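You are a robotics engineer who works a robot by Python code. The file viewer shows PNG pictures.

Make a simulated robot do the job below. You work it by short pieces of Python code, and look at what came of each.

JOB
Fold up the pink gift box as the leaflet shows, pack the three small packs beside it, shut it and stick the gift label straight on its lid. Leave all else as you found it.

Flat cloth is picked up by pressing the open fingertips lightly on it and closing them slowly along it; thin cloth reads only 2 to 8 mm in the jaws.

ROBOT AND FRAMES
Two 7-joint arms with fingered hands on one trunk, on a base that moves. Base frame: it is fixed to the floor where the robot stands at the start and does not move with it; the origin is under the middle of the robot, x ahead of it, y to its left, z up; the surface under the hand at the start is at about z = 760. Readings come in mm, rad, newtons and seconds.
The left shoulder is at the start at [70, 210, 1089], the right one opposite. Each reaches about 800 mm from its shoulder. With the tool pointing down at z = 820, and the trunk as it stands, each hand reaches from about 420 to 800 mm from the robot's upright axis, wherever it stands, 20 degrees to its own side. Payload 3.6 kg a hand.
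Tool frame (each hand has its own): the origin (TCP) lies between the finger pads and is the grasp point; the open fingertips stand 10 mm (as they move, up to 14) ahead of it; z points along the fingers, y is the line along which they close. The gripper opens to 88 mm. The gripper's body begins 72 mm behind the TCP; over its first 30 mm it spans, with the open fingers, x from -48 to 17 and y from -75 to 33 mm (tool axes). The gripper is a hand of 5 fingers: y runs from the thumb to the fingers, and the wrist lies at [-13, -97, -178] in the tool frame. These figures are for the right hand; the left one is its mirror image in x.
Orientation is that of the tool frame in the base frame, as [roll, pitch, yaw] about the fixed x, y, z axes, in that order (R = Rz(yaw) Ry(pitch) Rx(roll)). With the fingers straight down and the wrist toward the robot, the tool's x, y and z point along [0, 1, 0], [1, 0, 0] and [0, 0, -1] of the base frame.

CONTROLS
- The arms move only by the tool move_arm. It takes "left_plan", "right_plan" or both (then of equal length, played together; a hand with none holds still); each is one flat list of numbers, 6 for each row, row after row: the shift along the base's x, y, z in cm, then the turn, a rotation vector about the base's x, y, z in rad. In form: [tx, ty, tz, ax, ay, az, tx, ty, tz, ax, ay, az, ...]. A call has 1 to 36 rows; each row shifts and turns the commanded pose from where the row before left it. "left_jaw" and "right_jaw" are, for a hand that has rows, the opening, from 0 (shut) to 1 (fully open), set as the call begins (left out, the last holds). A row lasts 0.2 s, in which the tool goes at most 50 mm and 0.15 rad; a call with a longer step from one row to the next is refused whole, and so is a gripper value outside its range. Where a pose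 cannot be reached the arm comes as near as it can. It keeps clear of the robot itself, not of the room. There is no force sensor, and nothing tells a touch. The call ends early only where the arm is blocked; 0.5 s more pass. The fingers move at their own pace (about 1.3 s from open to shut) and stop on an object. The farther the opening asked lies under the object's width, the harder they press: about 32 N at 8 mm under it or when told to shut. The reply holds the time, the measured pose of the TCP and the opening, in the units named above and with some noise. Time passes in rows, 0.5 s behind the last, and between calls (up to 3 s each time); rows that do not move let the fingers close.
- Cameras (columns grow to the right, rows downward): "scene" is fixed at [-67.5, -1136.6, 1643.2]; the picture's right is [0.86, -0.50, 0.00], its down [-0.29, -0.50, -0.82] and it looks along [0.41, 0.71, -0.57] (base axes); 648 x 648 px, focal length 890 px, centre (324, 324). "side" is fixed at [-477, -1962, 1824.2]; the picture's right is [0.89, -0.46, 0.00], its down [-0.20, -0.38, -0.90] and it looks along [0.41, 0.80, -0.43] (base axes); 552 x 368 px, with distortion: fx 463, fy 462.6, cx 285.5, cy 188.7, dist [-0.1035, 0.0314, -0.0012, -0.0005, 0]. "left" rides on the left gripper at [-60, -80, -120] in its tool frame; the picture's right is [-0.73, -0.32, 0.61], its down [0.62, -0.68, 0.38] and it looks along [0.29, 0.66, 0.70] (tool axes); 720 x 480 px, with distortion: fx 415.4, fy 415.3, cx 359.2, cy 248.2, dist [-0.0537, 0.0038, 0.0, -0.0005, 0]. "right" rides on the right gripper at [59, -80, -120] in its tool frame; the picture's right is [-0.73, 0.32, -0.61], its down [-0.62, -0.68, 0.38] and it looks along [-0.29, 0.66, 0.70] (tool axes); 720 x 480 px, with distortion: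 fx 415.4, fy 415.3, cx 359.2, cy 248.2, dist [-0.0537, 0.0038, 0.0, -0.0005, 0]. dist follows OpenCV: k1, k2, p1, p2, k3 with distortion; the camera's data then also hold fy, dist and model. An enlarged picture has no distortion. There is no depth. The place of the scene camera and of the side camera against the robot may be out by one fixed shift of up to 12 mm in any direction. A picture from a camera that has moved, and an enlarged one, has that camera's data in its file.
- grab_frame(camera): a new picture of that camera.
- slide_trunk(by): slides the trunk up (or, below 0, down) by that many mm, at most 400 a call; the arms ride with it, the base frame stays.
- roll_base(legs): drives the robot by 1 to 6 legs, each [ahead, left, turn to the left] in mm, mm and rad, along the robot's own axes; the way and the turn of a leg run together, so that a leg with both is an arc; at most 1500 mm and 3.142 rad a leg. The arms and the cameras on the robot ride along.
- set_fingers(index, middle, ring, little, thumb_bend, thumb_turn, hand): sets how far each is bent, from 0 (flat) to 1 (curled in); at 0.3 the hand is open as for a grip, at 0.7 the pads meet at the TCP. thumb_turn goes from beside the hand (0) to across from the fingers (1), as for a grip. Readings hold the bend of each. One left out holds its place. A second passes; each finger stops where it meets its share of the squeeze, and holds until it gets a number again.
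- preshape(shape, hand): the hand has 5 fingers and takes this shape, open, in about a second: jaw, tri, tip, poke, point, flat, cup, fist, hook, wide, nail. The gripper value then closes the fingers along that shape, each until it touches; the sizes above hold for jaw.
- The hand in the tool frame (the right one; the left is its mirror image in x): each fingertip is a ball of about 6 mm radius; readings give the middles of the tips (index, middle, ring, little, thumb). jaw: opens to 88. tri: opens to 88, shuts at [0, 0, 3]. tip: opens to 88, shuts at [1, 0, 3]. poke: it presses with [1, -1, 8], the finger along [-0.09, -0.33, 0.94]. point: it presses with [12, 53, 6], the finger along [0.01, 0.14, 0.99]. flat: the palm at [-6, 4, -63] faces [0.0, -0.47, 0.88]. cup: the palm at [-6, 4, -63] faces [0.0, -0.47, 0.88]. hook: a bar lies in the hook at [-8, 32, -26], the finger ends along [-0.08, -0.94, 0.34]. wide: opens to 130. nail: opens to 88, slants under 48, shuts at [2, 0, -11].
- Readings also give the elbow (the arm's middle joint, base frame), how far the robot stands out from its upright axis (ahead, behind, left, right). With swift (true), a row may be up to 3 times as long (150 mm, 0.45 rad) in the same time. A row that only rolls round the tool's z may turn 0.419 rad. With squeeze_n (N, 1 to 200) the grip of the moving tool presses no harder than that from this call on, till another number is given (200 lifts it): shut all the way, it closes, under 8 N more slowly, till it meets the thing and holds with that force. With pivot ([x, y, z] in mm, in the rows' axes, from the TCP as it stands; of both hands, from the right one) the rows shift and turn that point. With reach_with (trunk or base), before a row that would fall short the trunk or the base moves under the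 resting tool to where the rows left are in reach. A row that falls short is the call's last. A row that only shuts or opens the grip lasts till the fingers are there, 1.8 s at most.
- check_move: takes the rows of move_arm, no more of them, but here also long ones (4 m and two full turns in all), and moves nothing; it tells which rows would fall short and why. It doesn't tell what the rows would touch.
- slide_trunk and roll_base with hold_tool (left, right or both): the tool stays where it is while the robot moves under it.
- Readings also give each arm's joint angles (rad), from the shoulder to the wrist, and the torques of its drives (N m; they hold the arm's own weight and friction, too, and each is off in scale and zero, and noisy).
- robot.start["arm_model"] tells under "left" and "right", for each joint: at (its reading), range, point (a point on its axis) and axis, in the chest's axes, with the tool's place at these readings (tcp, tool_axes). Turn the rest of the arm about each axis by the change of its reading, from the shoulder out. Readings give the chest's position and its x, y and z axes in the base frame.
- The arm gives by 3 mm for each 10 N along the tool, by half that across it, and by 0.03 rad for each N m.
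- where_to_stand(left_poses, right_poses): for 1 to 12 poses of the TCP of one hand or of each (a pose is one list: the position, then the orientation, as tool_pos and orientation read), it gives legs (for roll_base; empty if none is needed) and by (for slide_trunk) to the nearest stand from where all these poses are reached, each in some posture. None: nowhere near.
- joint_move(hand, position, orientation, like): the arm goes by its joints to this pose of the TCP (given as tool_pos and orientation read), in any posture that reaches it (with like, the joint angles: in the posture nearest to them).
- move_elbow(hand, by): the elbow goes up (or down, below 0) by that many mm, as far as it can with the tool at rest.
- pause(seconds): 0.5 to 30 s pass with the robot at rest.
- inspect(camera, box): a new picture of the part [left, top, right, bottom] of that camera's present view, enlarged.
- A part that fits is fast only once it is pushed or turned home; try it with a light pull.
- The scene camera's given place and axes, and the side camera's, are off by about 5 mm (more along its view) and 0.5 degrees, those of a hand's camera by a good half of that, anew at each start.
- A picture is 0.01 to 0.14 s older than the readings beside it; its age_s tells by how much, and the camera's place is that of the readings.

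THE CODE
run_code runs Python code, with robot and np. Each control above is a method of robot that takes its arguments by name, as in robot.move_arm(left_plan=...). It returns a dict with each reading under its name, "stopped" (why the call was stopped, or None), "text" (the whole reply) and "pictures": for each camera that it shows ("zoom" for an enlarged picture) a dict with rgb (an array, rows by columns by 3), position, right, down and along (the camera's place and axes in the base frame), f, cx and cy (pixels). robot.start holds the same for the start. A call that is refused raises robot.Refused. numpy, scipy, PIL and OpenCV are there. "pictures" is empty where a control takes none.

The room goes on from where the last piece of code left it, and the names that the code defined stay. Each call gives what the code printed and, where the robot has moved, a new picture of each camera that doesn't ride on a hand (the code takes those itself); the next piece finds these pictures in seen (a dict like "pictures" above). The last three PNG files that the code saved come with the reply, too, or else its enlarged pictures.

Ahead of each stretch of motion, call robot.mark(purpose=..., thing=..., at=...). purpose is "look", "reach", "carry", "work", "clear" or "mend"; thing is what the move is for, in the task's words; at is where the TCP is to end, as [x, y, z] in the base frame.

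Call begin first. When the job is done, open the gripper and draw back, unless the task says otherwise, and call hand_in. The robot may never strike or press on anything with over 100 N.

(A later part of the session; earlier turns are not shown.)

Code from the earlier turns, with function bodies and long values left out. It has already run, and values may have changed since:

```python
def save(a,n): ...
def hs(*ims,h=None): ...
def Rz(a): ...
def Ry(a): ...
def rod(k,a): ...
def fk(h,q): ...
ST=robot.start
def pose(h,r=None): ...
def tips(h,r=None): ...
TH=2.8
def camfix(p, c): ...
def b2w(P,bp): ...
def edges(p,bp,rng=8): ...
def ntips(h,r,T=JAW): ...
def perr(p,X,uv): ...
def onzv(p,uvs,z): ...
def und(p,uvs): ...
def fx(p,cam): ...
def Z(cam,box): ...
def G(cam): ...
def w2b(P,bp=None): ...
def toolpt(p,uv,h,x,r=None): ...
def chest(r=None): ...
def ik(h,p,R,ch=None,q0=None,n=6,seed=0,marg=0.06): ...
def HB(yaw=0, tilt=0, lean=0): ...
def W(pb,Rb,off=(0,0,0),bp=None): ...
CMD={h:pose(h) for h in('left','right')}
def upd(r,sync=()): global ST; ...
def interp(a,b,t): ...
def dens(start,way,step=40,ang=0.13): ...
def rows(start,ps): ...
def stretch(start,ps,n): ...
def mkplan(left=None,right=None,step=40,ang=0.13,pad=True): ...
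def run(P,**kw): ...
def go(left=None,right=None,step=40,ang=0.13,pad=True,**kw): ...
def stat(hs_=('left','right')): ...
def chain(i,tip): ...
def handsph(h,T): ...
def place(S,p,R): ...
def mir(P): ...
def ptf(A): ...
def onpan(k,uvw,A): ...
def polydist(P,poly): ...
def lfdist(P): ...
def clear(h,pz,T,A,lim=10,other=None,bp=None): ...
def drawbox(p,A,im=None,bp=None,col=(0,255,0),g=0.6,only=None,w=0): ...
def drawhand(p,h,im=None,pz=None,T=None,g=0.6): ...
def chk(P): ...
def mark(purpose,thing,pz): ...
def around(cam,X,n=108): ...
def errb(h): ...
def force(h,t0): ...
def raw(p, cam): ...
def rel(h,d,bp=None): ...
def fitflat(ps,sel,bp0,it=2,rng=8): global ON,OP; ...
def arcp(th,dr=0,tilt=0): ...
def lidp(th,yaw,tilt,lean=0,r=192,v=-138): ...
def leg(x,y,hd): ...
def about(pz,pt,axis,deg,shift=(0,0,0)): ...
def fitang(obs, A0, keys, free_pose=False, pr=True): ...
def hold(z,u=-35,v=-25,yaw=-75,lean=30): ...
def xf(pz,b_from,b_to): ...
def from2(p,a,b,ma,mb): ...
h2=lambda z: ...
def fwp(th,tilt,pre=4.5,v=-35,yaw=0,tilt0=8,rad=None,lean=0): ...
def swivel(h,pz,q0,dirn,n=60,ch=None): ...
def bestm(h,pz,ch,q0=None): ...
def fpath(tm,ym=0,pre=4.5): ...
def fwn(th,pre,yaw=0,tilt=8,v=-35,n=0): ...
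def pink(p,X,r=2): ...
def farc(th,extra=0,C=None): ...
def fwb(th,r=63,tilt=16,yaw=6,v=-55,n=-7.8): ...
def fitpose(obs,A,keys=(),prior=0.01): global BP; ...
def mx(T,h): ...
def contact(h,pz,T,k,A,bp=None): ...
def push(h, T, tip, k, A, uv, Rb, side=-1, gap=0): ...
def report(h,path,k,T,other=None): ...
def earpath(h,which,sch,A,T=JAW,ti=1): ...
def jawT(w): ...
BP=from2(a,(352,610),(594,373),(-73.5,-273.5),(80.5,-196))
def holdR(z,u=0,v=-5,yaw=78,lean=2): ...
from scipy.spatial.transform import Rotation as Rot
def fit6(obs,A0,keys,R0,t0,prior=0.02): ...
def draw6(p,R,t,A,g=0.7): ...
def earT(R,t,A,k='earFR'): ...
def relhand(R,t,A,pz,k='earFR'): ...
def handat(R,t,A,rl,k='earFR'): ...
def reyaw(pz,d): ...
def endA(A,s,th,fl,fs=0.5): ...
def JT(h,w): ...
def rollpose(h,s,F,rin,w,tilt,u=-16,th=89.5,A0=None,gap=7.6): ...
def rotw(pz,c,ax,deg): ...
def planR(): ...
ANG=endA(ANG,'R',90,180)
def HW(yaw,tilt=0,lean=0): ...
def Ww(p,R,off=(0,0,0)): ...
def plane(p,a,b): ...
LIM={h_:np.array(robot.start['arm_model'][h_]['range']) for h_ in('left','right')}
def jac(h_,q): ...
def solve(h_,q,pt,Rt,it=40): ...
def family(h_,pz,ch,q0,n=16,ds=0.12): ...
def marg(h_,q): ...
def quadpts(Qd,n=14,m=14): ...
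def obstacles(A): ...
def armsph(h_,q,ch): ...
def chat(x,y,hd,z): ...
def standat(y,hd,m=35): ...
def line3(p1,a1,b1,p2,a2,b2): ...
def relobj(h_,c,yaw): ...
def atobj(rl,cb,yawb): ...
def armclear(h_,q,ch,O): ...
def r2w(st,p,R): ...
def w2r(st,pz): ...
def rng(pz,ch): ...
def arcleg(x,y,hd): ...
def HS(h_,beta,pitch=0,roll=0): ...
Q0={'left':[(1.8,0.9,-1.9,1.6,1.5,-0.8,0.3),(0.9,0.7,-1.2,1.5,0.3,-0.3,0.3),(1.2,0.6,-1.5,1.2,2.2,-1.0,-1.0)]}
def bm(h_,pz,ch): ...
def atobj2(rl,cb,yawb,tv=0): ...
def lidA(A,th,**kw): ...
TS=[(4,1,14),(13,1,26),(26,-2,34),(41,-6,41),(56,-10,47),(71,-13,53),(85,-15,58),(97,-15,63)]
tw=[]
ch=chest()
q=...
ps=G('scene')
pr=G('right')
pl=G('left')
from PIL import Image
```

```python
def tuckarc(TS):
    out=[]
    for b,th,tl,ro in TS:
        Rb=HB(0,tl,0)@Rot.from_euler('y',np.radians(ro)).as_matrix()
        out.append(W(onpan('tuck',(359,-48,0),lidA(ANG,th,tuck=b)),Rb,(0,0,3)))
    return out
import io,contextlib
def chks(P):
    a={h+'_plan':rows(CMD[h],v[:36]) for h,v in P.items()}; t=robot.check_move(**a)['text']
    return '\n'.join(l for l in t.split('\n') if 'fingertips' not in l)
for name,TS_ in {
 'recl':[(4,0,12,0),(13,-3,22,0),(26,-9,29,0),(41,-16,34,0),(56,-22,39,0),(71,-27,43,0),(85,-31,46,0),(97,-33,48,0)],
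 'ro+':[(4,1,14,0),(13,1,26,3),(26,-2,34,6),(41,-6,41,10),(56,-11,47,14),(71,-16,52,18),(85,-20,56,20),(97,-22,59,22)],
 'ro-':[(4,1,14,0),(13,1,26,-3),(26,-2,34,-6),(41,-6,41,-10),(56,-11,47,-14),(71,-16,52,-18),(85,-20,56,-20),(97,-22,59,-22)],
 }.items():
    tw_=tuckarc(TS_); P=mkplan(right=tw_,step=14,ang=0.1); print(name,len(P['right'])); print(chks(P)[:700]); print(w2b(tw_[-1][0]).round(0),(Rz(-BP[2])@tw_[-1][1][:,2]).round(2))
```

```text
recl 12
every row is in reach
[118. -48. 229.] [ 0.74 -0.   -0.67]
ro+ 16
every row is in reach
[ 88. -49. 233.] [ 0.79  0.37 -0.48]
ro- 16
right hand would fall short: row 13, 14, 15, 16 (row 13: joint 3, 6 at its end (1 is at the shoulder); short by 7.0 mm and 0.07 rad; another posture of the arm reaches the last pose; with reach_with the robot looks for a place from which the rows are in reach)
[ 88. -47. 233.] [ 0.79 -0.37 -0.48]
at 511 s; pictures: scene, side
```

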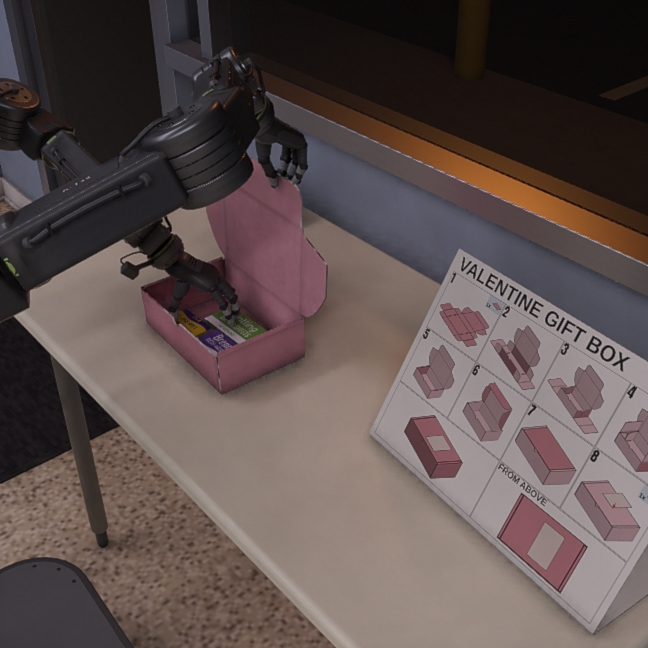

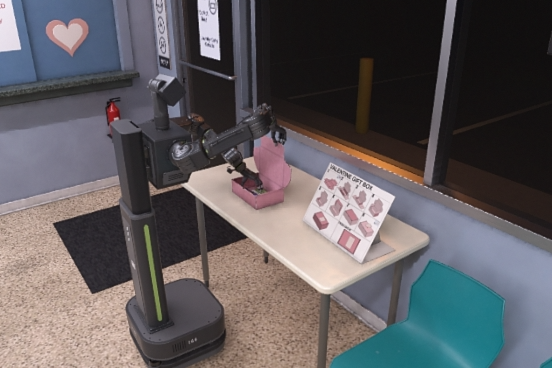

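```python
TS=[(4,1,14,0),(13,0,25,0),(26,-5,32,2),(41,-10,38,4),(56,-16,44,6),(71,-21,48,8),(85,-25,52,10),(97,-26,55,10)]
tw=tuckarc(TS); P=mkplan(right=tw,step=14,ang=0.08); t=chks(P); print(len(P['right']),t)
for (b,th,tl,ro),pz in zip(TS,tw): print(b,w2b(pz[0]).round(0),clear('right',pz,jawT(2),lidA(ANG,th,tuck=b),15,('left',pose('left'),JT('left',78))))
if 'fall short' not in t:
    mark('work','pink gift box: tuck of the lid',tw[-1]); run(P)
    z=around('scene',b2w((90,-20,180)),230); pr=G('right')
    A=lidA(ANG,-26,tuck=97); save(hs(drawbox(z,A),drawbox(pr,A)),'g1.png')
```

```text
16 every row is in reach
4 [ 75. -48. 284.] {'tuck': ('ring2', -0.9)}
13 [ 70. -48. 283.] {'tuck': ('lit2', -1.3)}
26 [ 76. -48. 280.] {'tuck': ('ring2', -0.9)}
41 [ 81. -48. 274.] {'tuck': ('ring2', -0.6)}
56 [ 90. -48. 265.] {'tuck': ('idx2', -0.4)}
71 [ 96. -48. 254.] {'tuck': ('mid2', -0.5)}
85 [101. -49. 243.] {'tuck': ('mid2', -0.7)}
97 [ 99. -49. 232.] {'tuck': ('th2', -1.4)}
right t 517.2 box [ 98.3 -48.7 236.7] err [-0.9 -0.2  4.4] rot 0.016 w 0.0 bend [0.71, 0.71, 0.72, 0.72, 0.69, 1.0] q [1.674, 0.604, -2.098, 2.002, -0.323, -1.306, 2.155]
Traceback (most recent call last):
  File "code186", line 7, in <module>
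    z=around('scene',b2w((90,-20,180)),230); pr=G('right')
                     ~~~^^^^^^^^^^^^^^
TypeError: b2w() missing 1 required positional argument: 'bp'
at 518 s; pictures: scene, side
```

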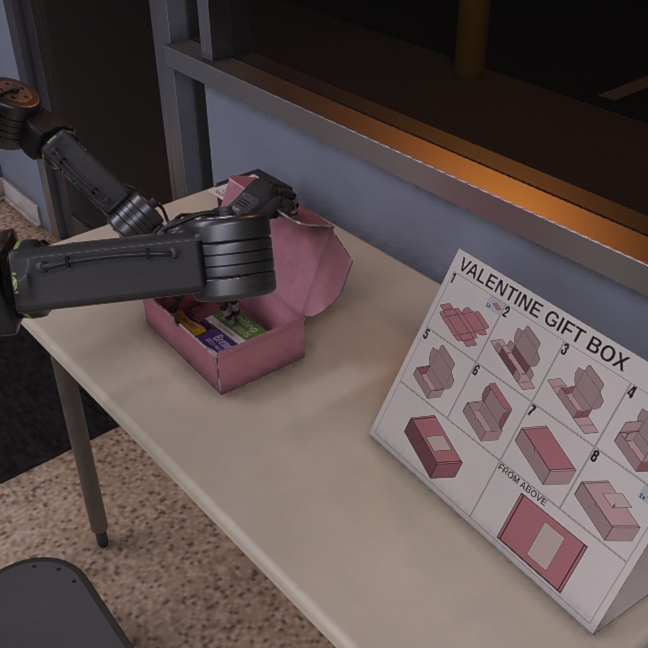

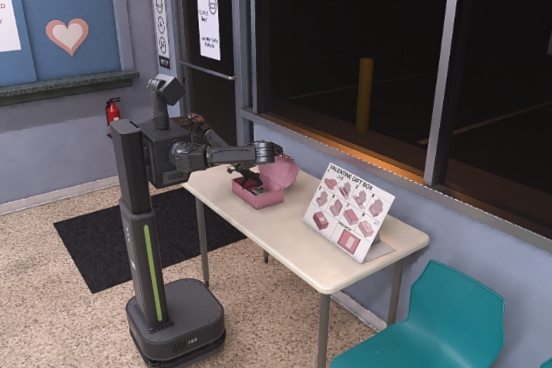

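```python
z=around('scene',b2w((90,-20,180),BP),230); pr=G('right')
A=lidA(ANG,-26,tuck=97); save(drawbox(z,A),'g1.png'); save(drawbox(pr,A),'g2.png'); save(drawbox(G('left'),A),'g3.png')
```

```text
at 521 s; pictures: g1.png, g2.png, g3.png
```

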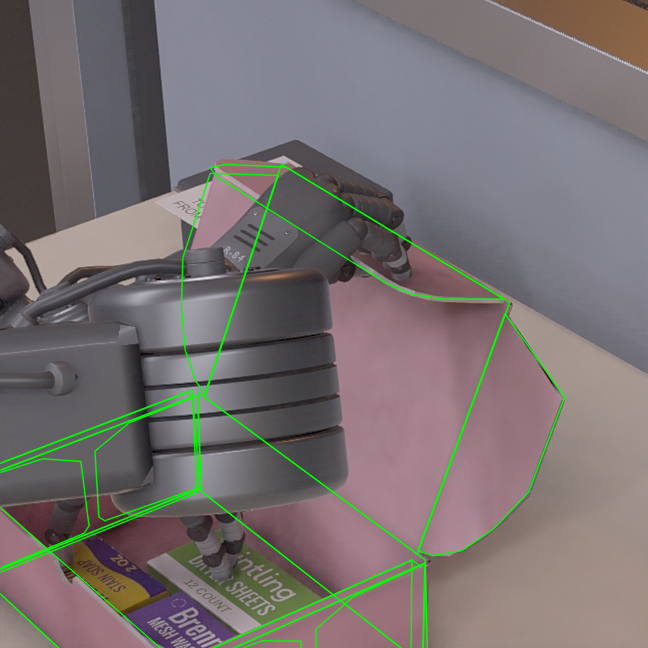

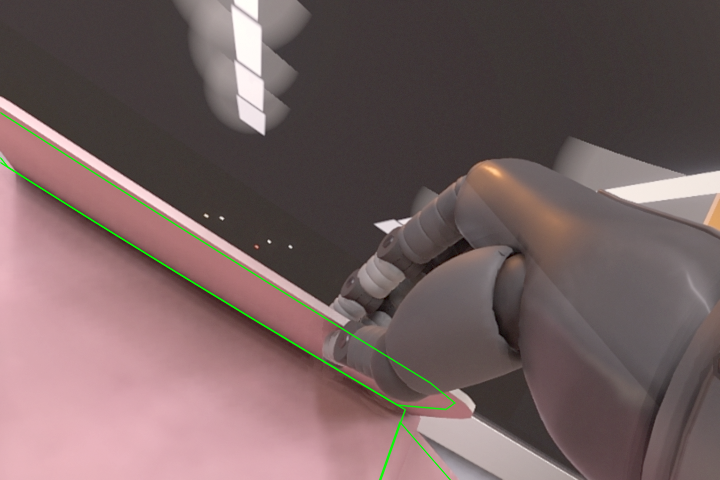

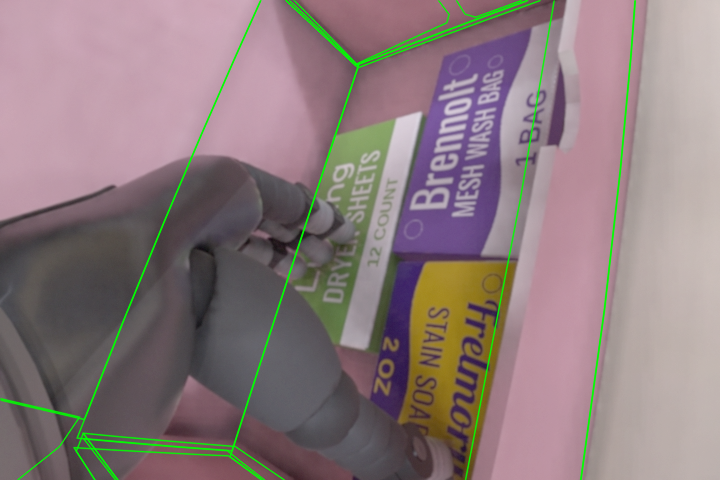

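```python
A1=lidA(ANG,-5,tuck=50)
FS=[(0,-4,-40,58),(15,2,-34,55),(30,7,-30,51),(45,8,-30,48),(60,7,-32,46),(75,4,-38,46),(90,0,-48,46),(105,-4,-60,46),(118,-6,-75,46)]
def flappath(h,FS,A,w=60,s=85,pitch=10):
    k='flapR' if h=='right' else 'flapL'; sg=-1 if h=='right' else 1; T=JT(h,w); out=[];As=[]
    for a,th,be,d in FS:
        B=lidA(A,th,**{k:a}); out.append(push(h,T,T[4],k,B,(152+s,sg*(111.5+d)),HS(h,be,pitch))); As.append(B)
    return out,As
fp,fA=flappath('right',FS,A1)
oth=('left',pose('left'),JT('left',78))
for f,pz,B in zip(FS,fp,fA): print(f,w2b(pz[0]).round(0),clear('right',pz,JT('right',60),B,12,oth),bm('right',pz,chest()))
Rt=Rz(-BP[2])@CMD['right'][1]
pre=W(w2b(fp[0][0])+[8,-38,3],HS('right',-40,12))
way=[W((72,-49,252),Rt)+(12,),W((35,-52,280),Rt)+(20,),W((0,-70,292),Rt)+(25,),
     W((-5,-140,280),interp((np.zeros(3),Rt),(np.zeros(3),HS('right',-40,15)),0.4)[1]),W((40,-220,225),interp((np.zeros(3),Rt),(np.zeros(3),HS('right',-40,15)),0.85)[1]),pre]
P=mkplan(right=way,step=35,ang=0.14); print(len(P['right']),chks(P))
for pz in P['right']: print(w2b(pz[0]).round(0),clear('right',pz,JT('right',60),A1,20,oth))
```

```text
(0, -4, -40, 58) [ 126. -200.  155.] {'flapR': ('th1', 0.0)} 0.73
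(15, 2, -34, 55) [  97. -202.  156.] {'flapR': ('th1', 0.0)} 0.6
(30, 7, -30, 51) [  73. -197.  154.] {'flapR': ('th1', 0.0)} 0.5
(45, 8, -30, 48) [  58. -187.  152.] {'flapR': ('th1', 0.0)} 0.46
(60, 7, -32, 46) [  51. -174.  151.] {'flapR': ('th2', 0.0)} 0.43
(75, 4, -38, 46) [  53. -162.  153.] {'flapR': ('th2', 0.0)} 0.44
(90, 0, -48, 46) [  60. -147.  156.] {'flapR': ('th2', 0.0)} 0.5
(105, -4, -60, 46) [  71. -129.  159.] {'flapR': ('th2', 0.0)} 0.61
(118, -6, -75, 46) [  81. -111.  160.] {'flapR': ('th2', 0.0)} 0.79
22 every row is in reach
[ 90. -49. 239.] {'lid': ('th2', 13.7), 'tuck': ('palm', -3.2)}
[ 81. -49. 245.] {'tuck': ('palm', 7.4)}
[ 72. -49. 252.] {'tuck': ('lit0', 15.4)}
[ 60. -50. 261.] {}
[ 47. -51. 271.] {}
[ 35. -52. 280.] {}
[ 17. -61. 286.] {}
[  0. -70. 292.] {}
[ -1. -84. 290.] {}
[ -2. -98. 287.] {}
[  -3. -112.  285.] {}
[  -4. -126.  282.] {}
[  -5. -140.  280.] {}
[   4. -156.  269.] {}
[  13. -172.  258.] {}
[  22. -188.  247.] {}
[  31. -204.  236.] {}
[  40. -220.  225.] {}
[  63. -225.  208.] {}
[  87. -229.  191.] {}
[ 110. -234.  174.] {'flapR': ('th2', 20.0)}
[ 134. -238.  158.] {'leaflet': ('palm', 15.1)}
at 523 s; pictures: scene, side
```

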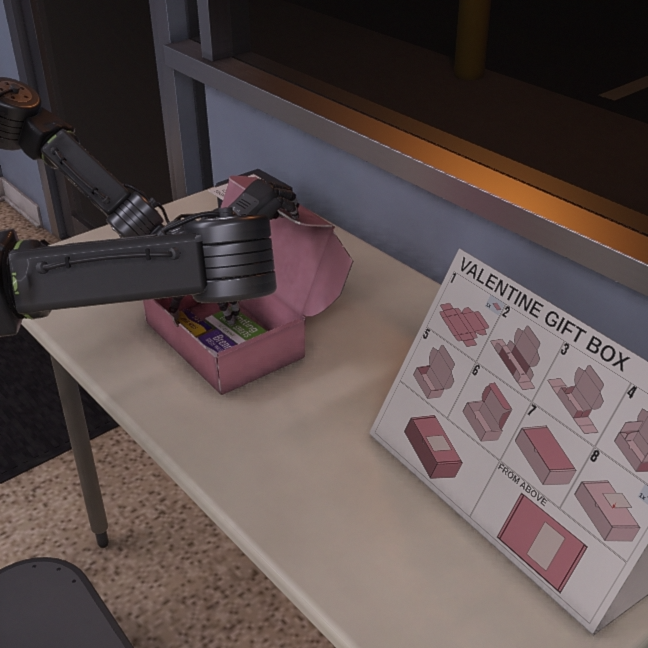

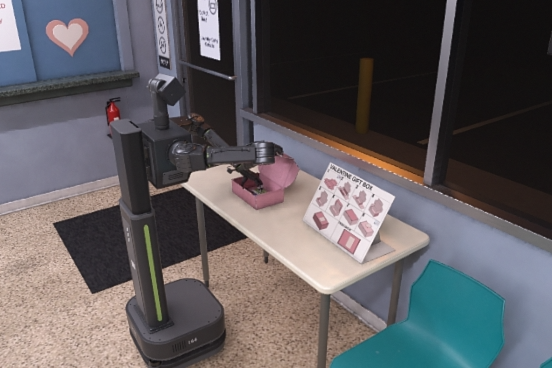

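```python
pre=W(w2b(fp[0][0])+[6,-30,4],HS('right',-40,12)); way[-1]=pre
P=mkplan(right=way,step=35,ang=0.14); P['right']=[CMD['right']]*2+P['right']
t=chks(P); print(t)
if 'fall short' not in t:
    mark('reach','pink gift box: right side flap of the lid',pre); run(P,right_jaw=0.68)
    z=around('scene',b2w((70,-30,170),BP),260); pr=G('right')
    save(drawbox(z,A1),'g1.png'); save(drawbox(pr,A1),'g2.png')
```

```text
every row is in reach
right t 533.1 box [ 132.2 -230.4  158.6] err [ 0.6  0.1 -0.1] rot 0.002 w 59.7 bend [0.42, 0.43, 0.43, 0.45, 0.43, 0.99] q [0.592, 0.93, -0.859, 1.766, -0.225, -0.595, 2.901]
at 534 s; pictures: scene, side, g1.png, g2.png
```

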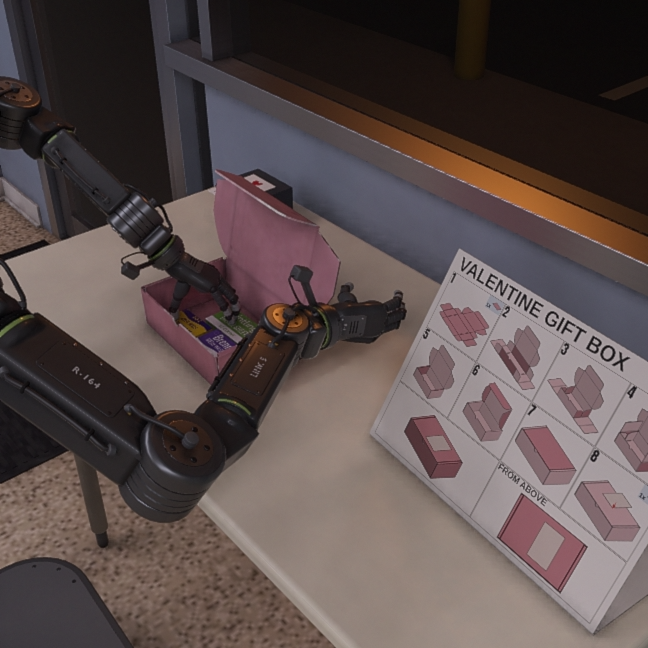

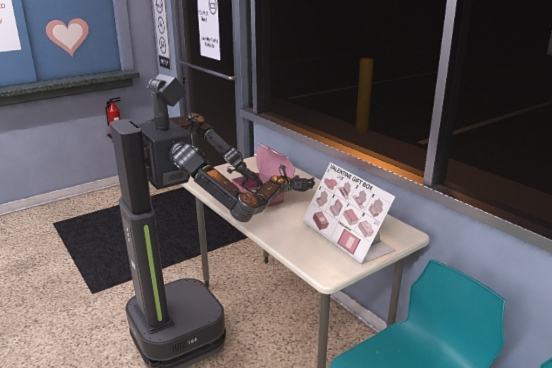

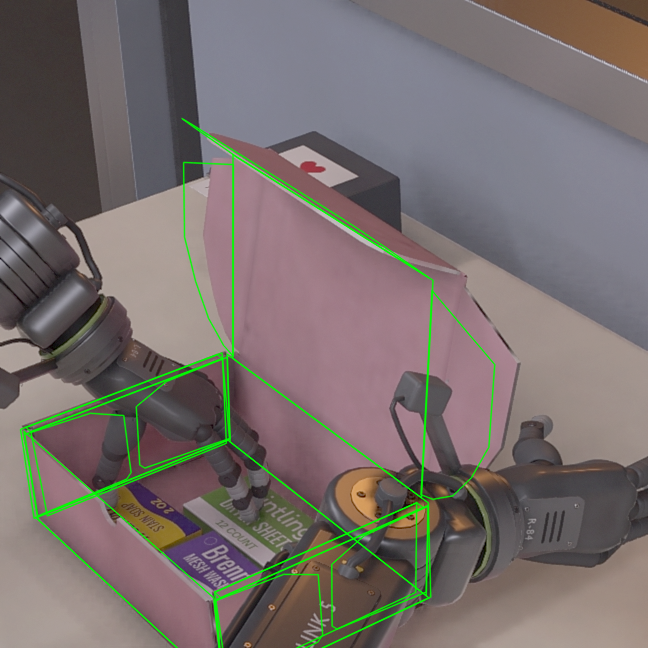

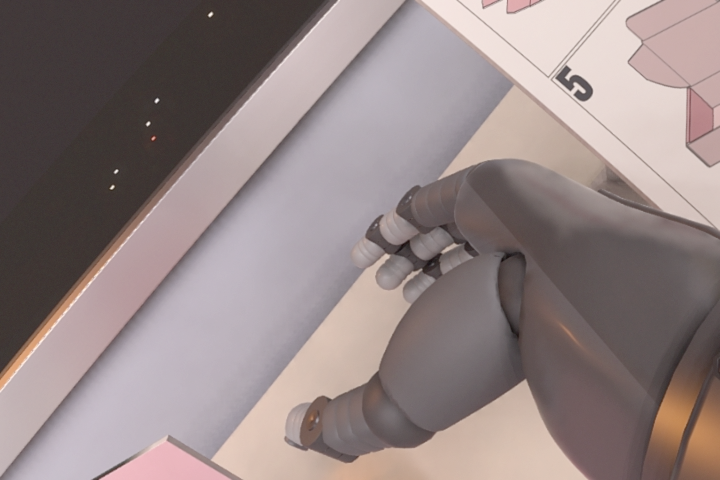

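```python
BP0=BP.copy()
obs=[(z,'lid',(307,-112,0),(465,277)),(z,'flapR',(278,-175.5,0),(518,362)),(pr,'flapR',(278,-175.5,0),(167,437)),(z,'flapR',(221,-175.5,0),(506,441)),(z,'front',(-152,119.5,0),(25,430)),(z,'front',(-152,-119.5,0),(214,594)),(z,'tuck',(374,-84,0),(364,238)),(z,'tuck',(352,-107,0),(425,268))]
A2=fitpose(obs,A1,['lid','tuck','flapR']); print(BP-BP0,A2['lid']-3)
BP=BP0.copy()
save(drawbox(z,A2),'g1.png')
```

```text
dpose [ 0.7 -1. ] -0.58 {'lid': -11.9, 'tuck': 75.3, 'flapR': 2.1} [ 2.6 -0.9  1.6 -0.7 -1.1 -0.6 -2.7  3.   1.1  0.4 -0.4  2.7 -0.5  0.2 -7.9 -5.2]
[ 0.784 -0.876 -0.01   0.   ] -14.946709247047908
at 534 s; pictures: g1.png
```

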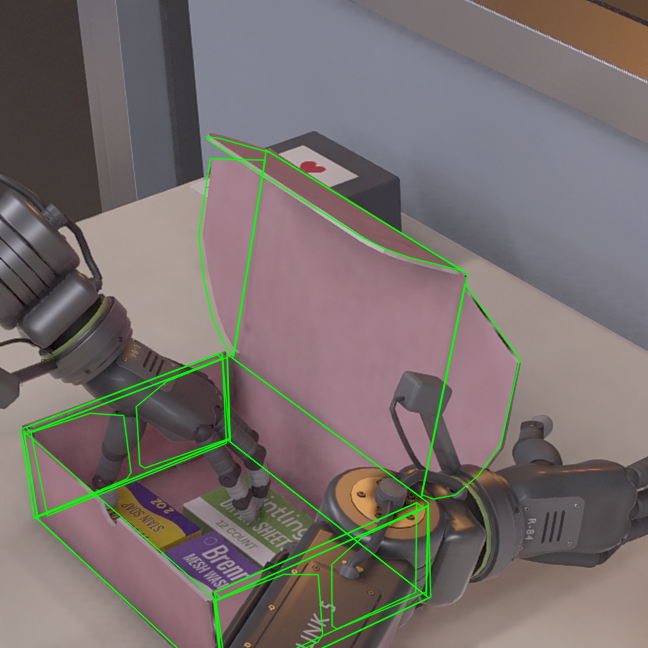

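```python
ANG.update(lid=A2['lid'],tuck=75.0)
FS=[(0,-15,-38,57),(15,-9,-33,54),(30,-4,-30,50),(45,-2,-30,47),(60,-3,-33,46),(75,-5,-40,46),(90,-8,-50,46),(104,-10,-63,46),(116,-11,-77,46)]
fp,fA=flappath('right',FS,ANG)
for f,pz,B in zip(FS,fp,fA): print(f,w2b(pz[0]).round(0),clear('right',pz,JT('right',60),B,12,oth))
def clamp(h,a,th,A,d=46,s=85,beta=-88,pitch=8):
    k='flapR' if h=='right' else 'flapL'; sg=-1 if h=='right' else 1
    B=lidA(A,th,**{k:a}); Rb=Ry(np.radians(-th))@HS(h,beta,pitch)
    Rf,tf=ptf(B)[k]; X=onpan(k,(152+s,sg*(111.5+d),0),B)-Rf[:,2]*7.5
    Rl,tl=ptf(B)['lid']; gap=(Rl.T@(X-tl))[2]-TH/2+7.5
    w=gap-12.5; T=JT(h,w)
    return W(X,Rb,T[4]),w,B
cz,cw,cB=clamp('right',130,-11,ANG); print(w2b(cz[0]).round(0),cw,clear('right',cz,JT('right',cw),cB,12,oth))
mid=W(w2b(fp[0][0])+[7,-6,1],HS('right',-38,11))
P=mkplan(right=[mid+(18,)]+fp,step=14,ang=0.1); print(len(P['right']),chks(P))
P2={'right':P['right']+dens(P['right'][-1],[cz],8,0.08)}; print(chks(P2))
for pz in P['right'][:4]: print(w2b(pz[0]).round(0),clear('right',pz,JT('right',60),ANG,20,oth))
```

```text
(0, -15, -38, 57) [ 142. -200.  148.] {'flapR': ('th1', 0.0)}
(15, -9, -33, 54) [ 115. -201.  155.] {'flapR': ('th1', 0.0)}
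(30, -4, -30, 50) [  91. -196.  157.] {'flapR': ('th1', 0.0)}
(45, -2, -30, 47) [  74. -186.  157.] {'flapR': ('th1', 0.0)}
(60, -3, -33, 46) [  67. -174.  158.] {'flapR': ('th2', 0.0)}
(75, -5, -40, 46) [  67. -162.  159.] {'flapR': ('th2', 0.0)}
(90, -8, -50, 46) [  73. -146.  162.] {'flapR': ('th2', 0.0)}
(104, -10, -63, 46) [  82. -129.  163.] {'flapR': ('th2', 0.0)}
(116, -11, -77, 46) [  89. -111.  163.] {'flapR': ('th2', 0.0)}
[ 83. -94. 159.] 35.05895145612203 {'lid': ('lit2', -3.1), 'flapR': ('lit2', -2.0)}
21 every row is in reach
every row is in reach
[ 140. -218.  154.] {'flapR': ('th2', 11.7)}
[ 149. -206.  149.] {'flapR': ('th1', 8.9)}
[ 142. -200.  148.] {'flapR': ('th1', 0.1)}
[ 128. -201.  151.] {'flapR': ('th2', -7.7)}
at 537 s; pictures: scene, side
```

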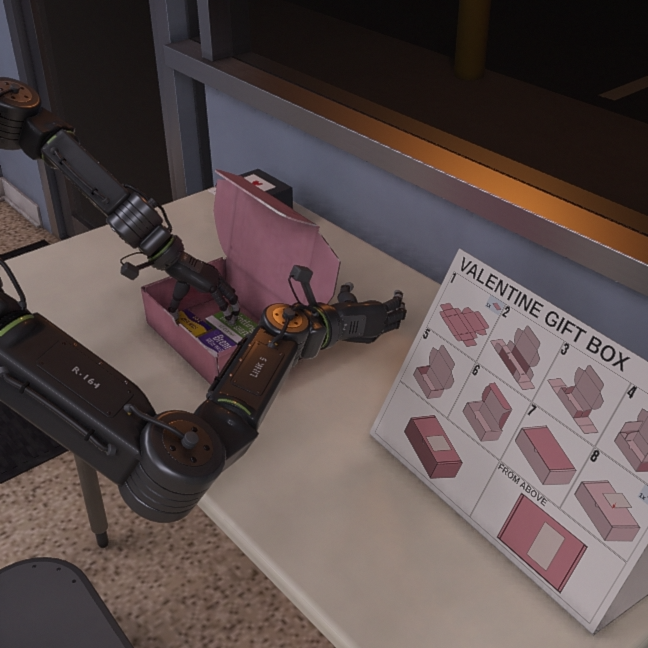

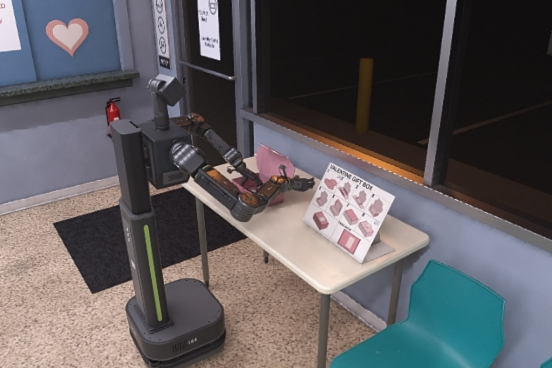

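```python
P=mkplan(right=[mid+(18,)]+fp[:6],step=14,ang=0.1)
mark('work','pink gift box: right side flap of the lid',fp[5]); run(P)
z=around('scene',b2w((70,-30,170),BP),260); pr=G('right')
save(drawbox(z,fA[5]),'g1.png'); save(drawbox(pr,fA[5]),'g2.png')
```

```text
right t 540.6 box [  68.3 -162.8  158.5] err [ 1.1 -1.3 -1. ] rot 0.005 w 57.5 bend [0.42, 0.43, 0.43, 0.45, 0.44, 0.99] q [0.192, 0.66, -0.487, 2.04, -0.295, -0.74, 2.539]
at 542 s; pictures: scene, side, g1.png, g2.png
```

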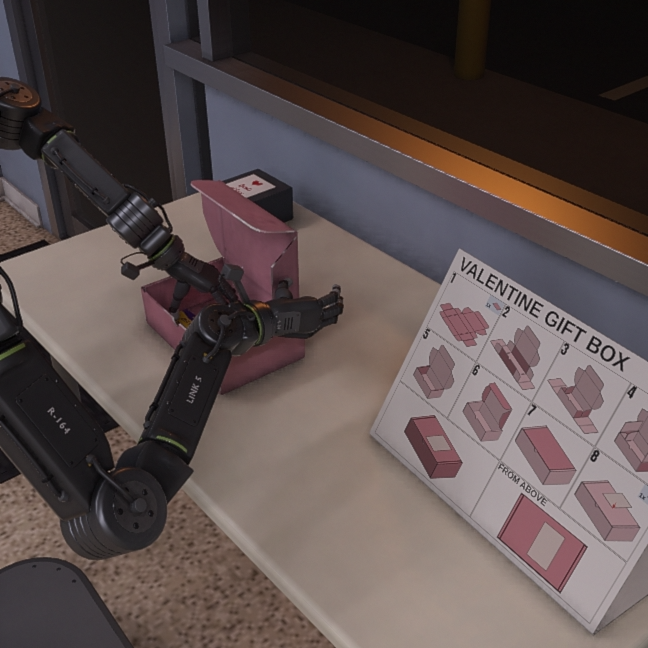

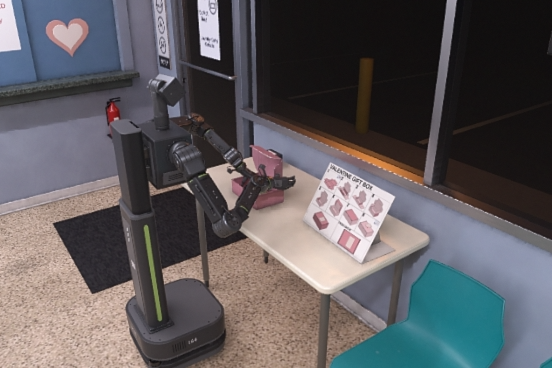

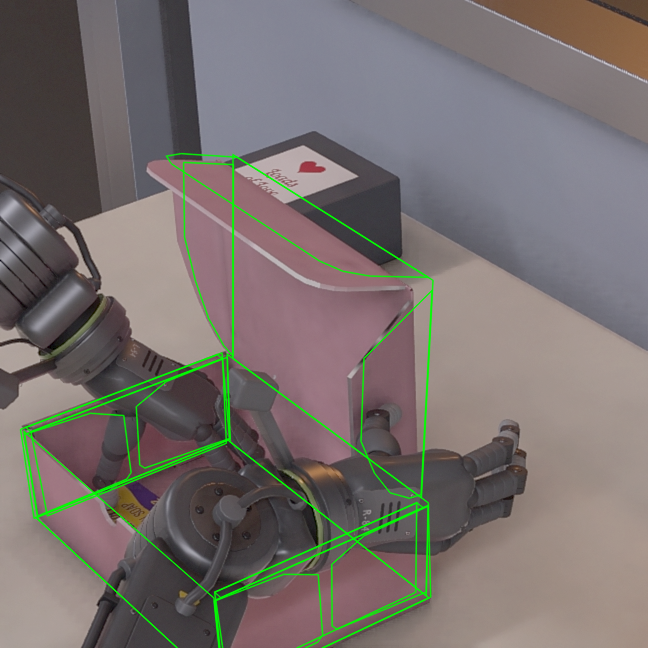

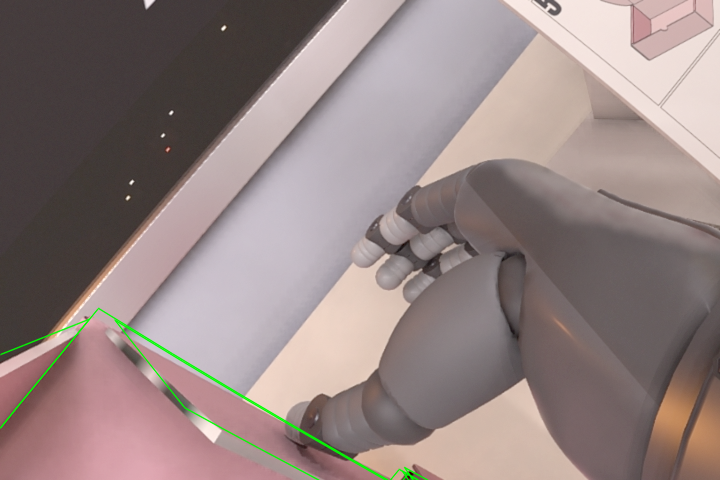

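```python
FS2=[(90,-3,-50,46),(104,-6,-63,46),(116,-8,-77,46)]
fp2,fA2=flappath('right',FS2,ANG)
cz,cw,cB=clamp('right',130,-8,ANG)
for pz,B in zip(fp2,fA2): print(w2b(pz[0]).round(0),clear('right',pz,JT('right',60),B,15,oth))
P=mkplan(right=fp2,step=12,ang=0.1); t=chks(P); print(t)
if 'fall short' not in t:
    mark('work','pink gift box: right side flap of the lid',fp2[-1]); run(P)
    z=around('scene',b2w((70,-30,170),BP),260); pr=G('right')
    save(drawbox(z,fA2[-1]),'g1.png'); save(drawbox(pr,fA2[-1]),'g2.png')
```

```text
[  66. -146.  158.] {'flapR': ('th2', 0.0)}
[  75. -129.  160.] {'flapR': ('th2', 0.0)}
[  85. -111.  161.] {'flapR': ('th2', 0.0)}
every row is in reach
right t 546.4 box [  84.2 -111.3  162.3] err [-0.3 -0.2  0.8] rot 0.003 w 57.7 bend [0.43, 0.43, 0.43, 0.44, 0.44, 0.99] q [0.85, 0.956, -1.199, 1.702, 0.36, 0.01, 2.353]
at 548 s; pictures: scene, side, g1.png, g2.png
```

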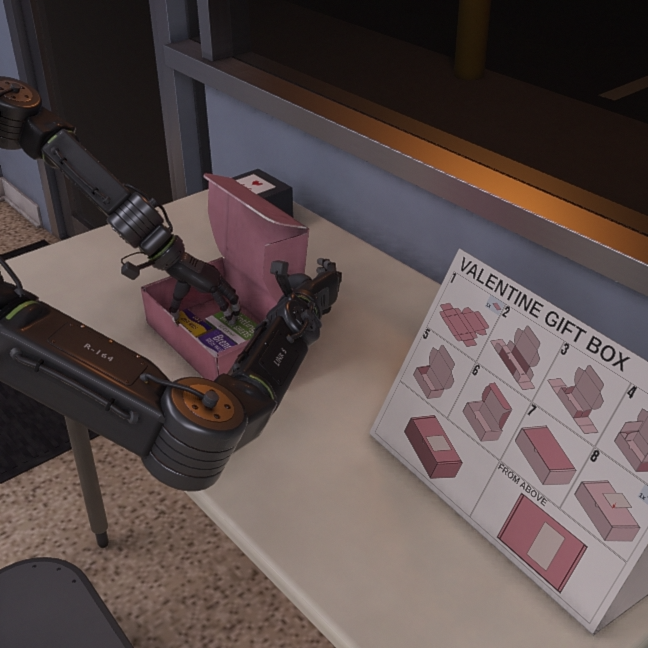

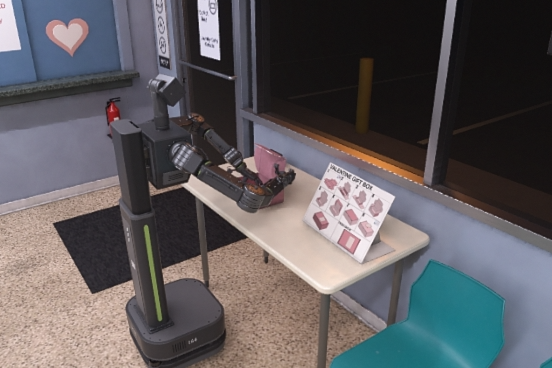

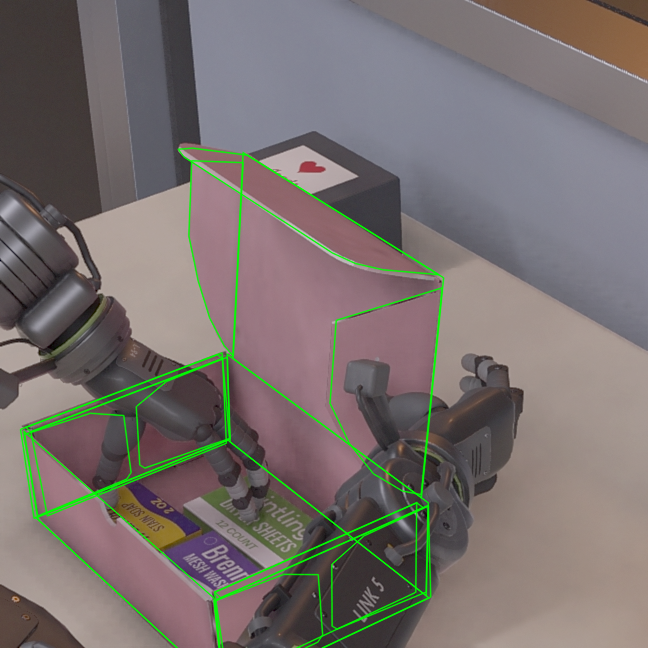

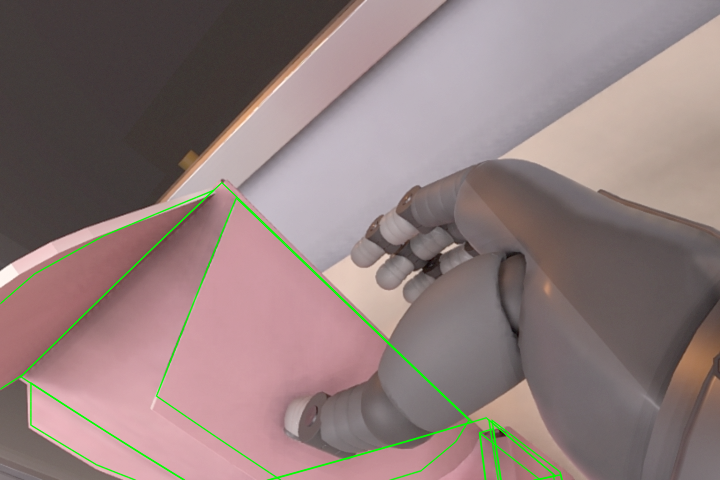

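```python
cz,cw,cB=clamp('right',127,-8,ANG,beta=-86); print(w2b(cz[0]).round(0),cw,clear('right',cz,JT('right',cw),cB,12,oth))
P=mkplan(right=[cz],step=6,ang=0.05); P['right']+= [cz]*3; t=chks(P); print(t)
if 'fall short' not in t:
    mark('work','pink gift box: right side flap of the lid',cz); run(P,right_jaw=(cw+1)/88,squeeze_n=15)
    z=around('scene',b2w((70,-30,170),BP),260); pr=G('right')
    save(drawbox(z,cB),'g1.png'); save(drawbox(pr,cB),'g2.png')
```

```text
[ 78. -97. 159.] 36.25084613581583 {'lid': ('lit2', -3.9), 'flapR': ('lit2', -3.9)}
every row is in reach
right t 551.9 box [ 78.5 -97.8 159.4] err [ 1.  -0.5  0. ] rot 0.004 w 41.3 bend [0.53, 0.53, 0.53, 0.53, 0.53, 1.0] q [1.213, 0.948, -1.653, 1.613, 0.405, 0.211, 2.557]
at 553 s; pictures: scene, side, g1.png, g2.png
```

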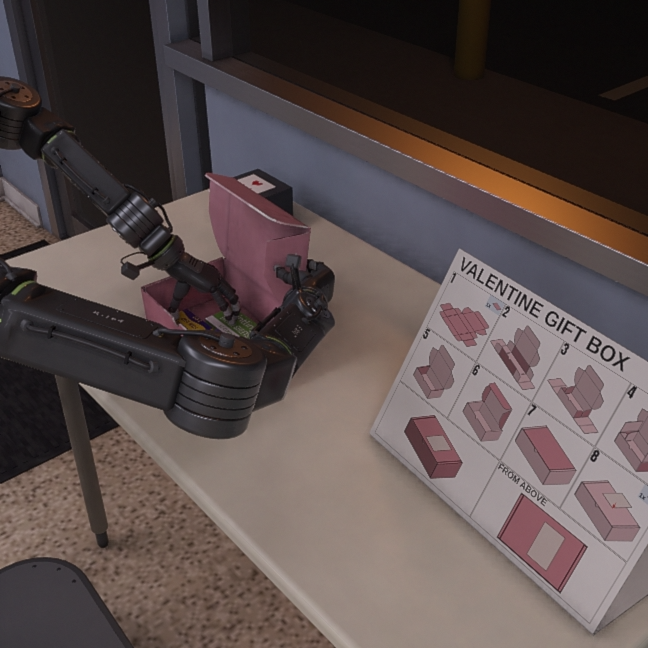

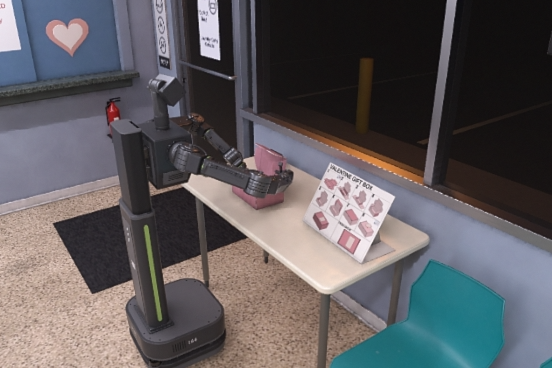

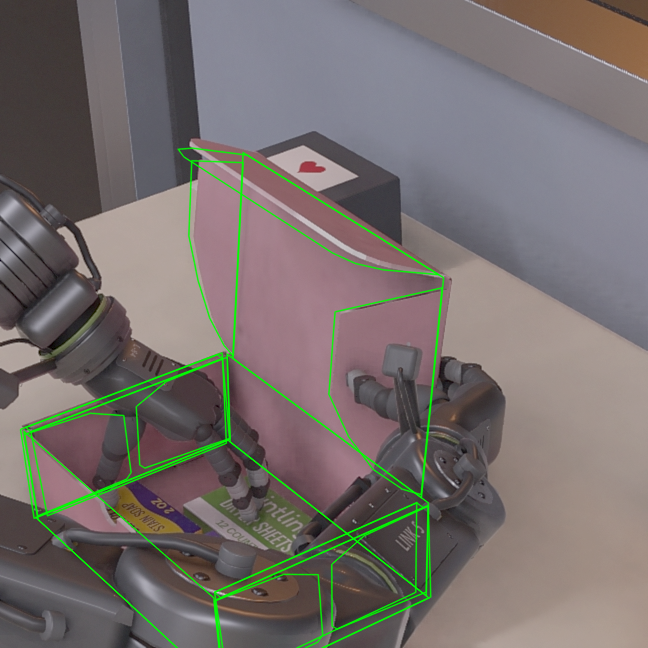

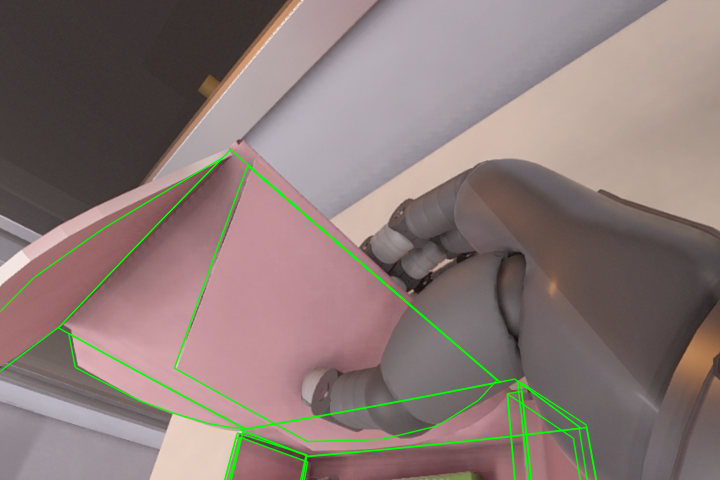

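```python
Rb0=Rz(-BP[2])@CMD['right'][1]; Rh=HB(45,0,-2)
def Ri(a,b,t): return interp((np.zeros(3),a),(np.zeros(3),b),t)[1]
A3=lidA(ANG,-9,flapR=98)
way=[W((72,-112,160),Rb0)+(8,),W((60,-145,162),Ri(Rb0,Rh,0.05))+(17,),W((25,-172,168),Ri(Rb0,Rh,0.22))+(22,)]
P=mkplan(right=way,step=25,ang=0.12); P['right']=[CMD['right']]+P['right']; t=chks(P); print(t)
for pz in P['right']: print(w2b(pz[0]).round(0),clear('right',pz,JT('right',78),A3,15,oth))
if 'fall short' not in t:
    mark('clear','pink gift box: right side flap of the lid',way[-1]); run(P,right_jaw=0.89,squeeze_n=32)
    z=around('scene',b2w((70,-30,170),BP),260); pr=G('right')
    save(drawbox(z,A3),'g1.png'); save(drawbox(pr,A3),'g2.png')
```

```text
every row is in reach
[ 78. -97. 159.] {'lid': ('idx1', 14.5), 'flapR': ('th2', -8.3)}
[  75. -105.  160.] {'lid': ('idx1', 14.2), 'flapR': ('th2', -6.1)}
[  72. -112.  160.] {'lid': ('ring2', 12.4), 'flapR': ('th2', -1.1)}
[  68. -123.  161.] {'lid': ('idx2', 11.8), 'flapR': ('th2', 10.0)}
[  64. -134.  161.] {}
[  60. -145.  162.] {}
[  48. -154.  164.] {}
[  37. -163.  166.] {}
[  25. -172.  168.] {}
right t 558.2 box [  25.6 -171.5  167.5] err [ 0.6  0.5 -0.5] rot 0.007 w 77.9 bend [0.35, 0.35, 0.35, 0.35, 0.33, 0.98] q [1.6, 1.154, -2.046, 1.716, 0.035, 0.382, 2.676]
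at 559 s; pictures: scene, side, g1.png, g2.png
```

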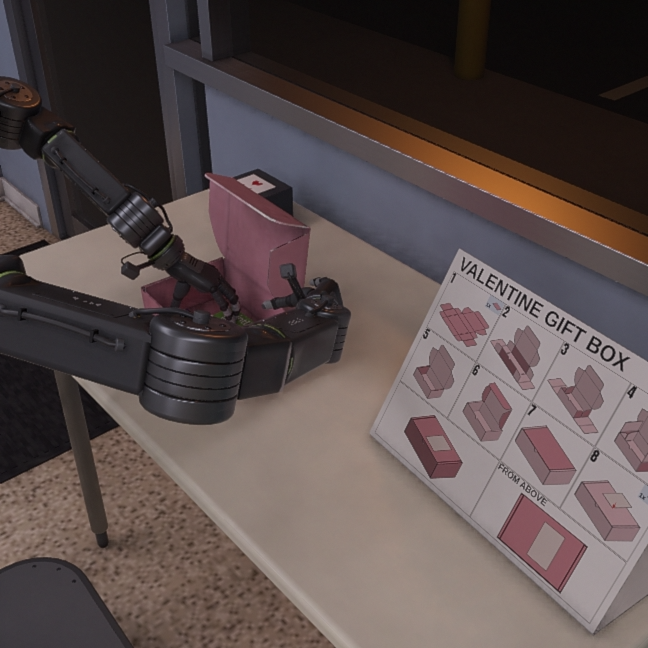

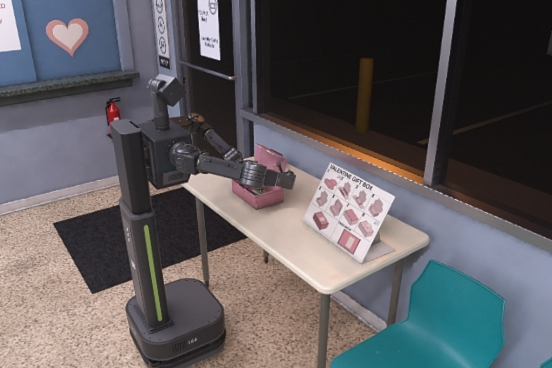

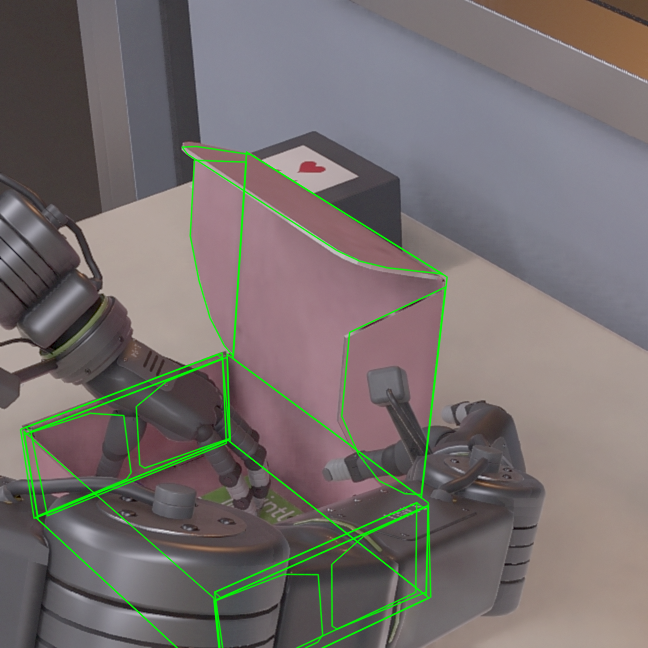

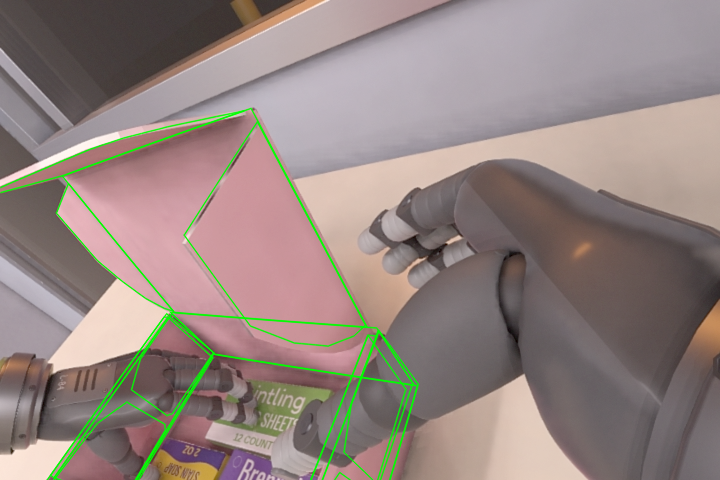

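```python
ANG.update(lidA(ANG,-9.3,flapR=98.5))
FSL=[(0,-9,-40,57),(15,-3,-34,54),(30,3,-30,50),(45,5,-30,47),(60,5,-33,46),(75,3,-40,46),(90,0,-50,46),(104,-3,-63,46),(116,-6,-77,46)]
fl,fAl=flappath('left',FSL,ANG)
for f,pz,B in zip(FSL,fl,fAl): print(f,w2b(pz[0]).round(0),bm('left',pz,chest()))
Rl0=Rz(-BP[2])@CMD['left'][1]; Rl1=HS('left',-40,11); Rr0=Rz(-BP[2])@CMD['right'][1]
preL=W(w2b(fl[0][0])+[6,24,3],Rl1)
Tr=JT('right',78); Rh=HB(45,0,0)
print('tips',(Tr@Rh.T+[-12,-42,0]).round(0))
Lw=[W((-13,46,60),Rl0),W((-20,52,100),Rl0),W((-25,80,125),Ri(Rl0,Rl1,0.08)),W((-22,120,145),Ri(Rl0,Rl1,0.2)),W((-10,160,155),Ri(Rl0,Rl1,0.35)),W((10,195,158),Ri(Rl0,Rl1,0.52)),W((40,215,158),Ri(Rl0,Rl1,0.7)),W((80,226,157),Ri(Rl0,Rl1,0.87)),preL]
Rw=[W((10,-172,168),Ri(Rr0,Rh,0.1)),W((-10,-165,166),Ri(Rr0,Rh,0.25)),W((-30,-150,160),Ri(Rr0,Rh,0.42)),W((-42,-125,150),Ri(Rr0,Rh,0.6)),W((-42,-95,135),Ri(Rr0,Rh,0.78)),W((-30,-62,115),Ri(Rr0,Rh,0.92)),W((-16,-44,85),Rh),W((-12,-42,55),Rh),W((-12,-42,32),Rh)]
def both(Lw,Rw,k):
    P={}
    for h,w in(('left',Lw),('right',Rw)):
        a=CMD[h]; o=[]
        for b,n in zip(w,k): o+=[interp(a,b,(i+1)/n) for i in range(n)]; a=b
        P[h]=o
    return P
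P=both(Lw,Rw,[2,2,2,2,3,3,3,3,3]); print(chks(P))
for a,b in zip(P['left'],P['right']): print(w2b(a[0]).round(0),clear('left',a,JT('left',70),ANG,14),w2b(b[0]).round(0),clear('right',b,Tr,ANG,14,('left',a,JT('left',70))))
```

```text
(0, -9, -40, 57) [134. 199. 152.] 0.72
(15, -3, -34, 54) [106. 201. 156.] 0.59
(30, 3, -30, 50) [ 80. 196. 155.] 0.5
(45, 5, -30, 47) [ 64. 186. 154.] 0.45
(60, 5, -33, 46) [ 55. 174. 153.] 0.43
(75, 3, -40, 46) [ 55. 162. 154.] 0.43
(90, 0, -50, 46) [ 61. 146. 156.] 0.48
(104, -3, -63, 46) [ 71. 129. 158.] 0.58
(116, -6, -77, 46) [ 81. 111. 160.] 0.73
tips [[ 16.  -7.  -4.]
 [ 26. -16.  -4.]
 [ 36. -26.  -1.]
 [ 44. -37.  14.]
 [-44. -74.  -3.]]
right hand would fall short: row 8, 9, 10, 11, 13, 15 (row 8: joint 3, 7 at its end (1 is at the shoulder); short by 7.0 mm and 0.052 rad; another posture of the arm reaches the last pose; with reach_with the robot looks for a place from which the rows are in reach)
[-11.  45.  38.] {} [  17. -172.  168.] {}
[-13.  46.  60.] {} [  10. -172.  168.] {}
[-17.  49.  80.] {} [  -0. -168.  167.] {}
[-20.  52. 100.] {} [ -10. -165.  166.] {}
[-23.  66. 112.] {} [ -20. -158.  163.] {}
[-25.  80. 125.] {} [ -30. -150.  160.] {}
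[-23. 100. 135.] {} [ -36. -138.  155.] {}
[-22. 120. 145.] {} [ -42. -125.  150.] {}
[-18. 133. 148.] {} [ -42. -115.  145.] {'flapR': ('ring1', 12.0)}
[-14. 147. 152.] {} [ -42. -105.  140.] {'flapR': ('ring1', 9.8)}
[-10. 160. 155.] {} [-42. -95. 135.] {'flapR': ('lit1', 5.8)}
[ -3. 172. 156.] {} [-38. -84. 128.] {'flapR': ('lit1', 7.2)}
[  3. 183. 157.] {} [-34. -73. 122.] {}
[ 10. 195. 158.] {} [-30. -62. 115.] {}
[ 20. 202. 158.] {} [-25. -56. 105.] {}
[ 30. 208. 158.] {} [-21. -50.  95.] {}
[ 40. 215. 158.] {} [-16. -44.  85.] {}
[ 53. 219. 158.] {} [-15. -43.  75.] {}
[ 67. 222. 157.] {} [-13. -43.  65.] {}
[ 80. 226. 157.] {} [-12. -42.  55.] {}
[100. 225. 156.] {} [-12. -42.  47.] {}
[120. 224. 156.] {'flapL': ('th2', 8.7)} [-12. -42.  40.] {}
[140. 223. 155.] {} [-12. -42.  32.] {}
at 562 s; pictures: scene, side
```

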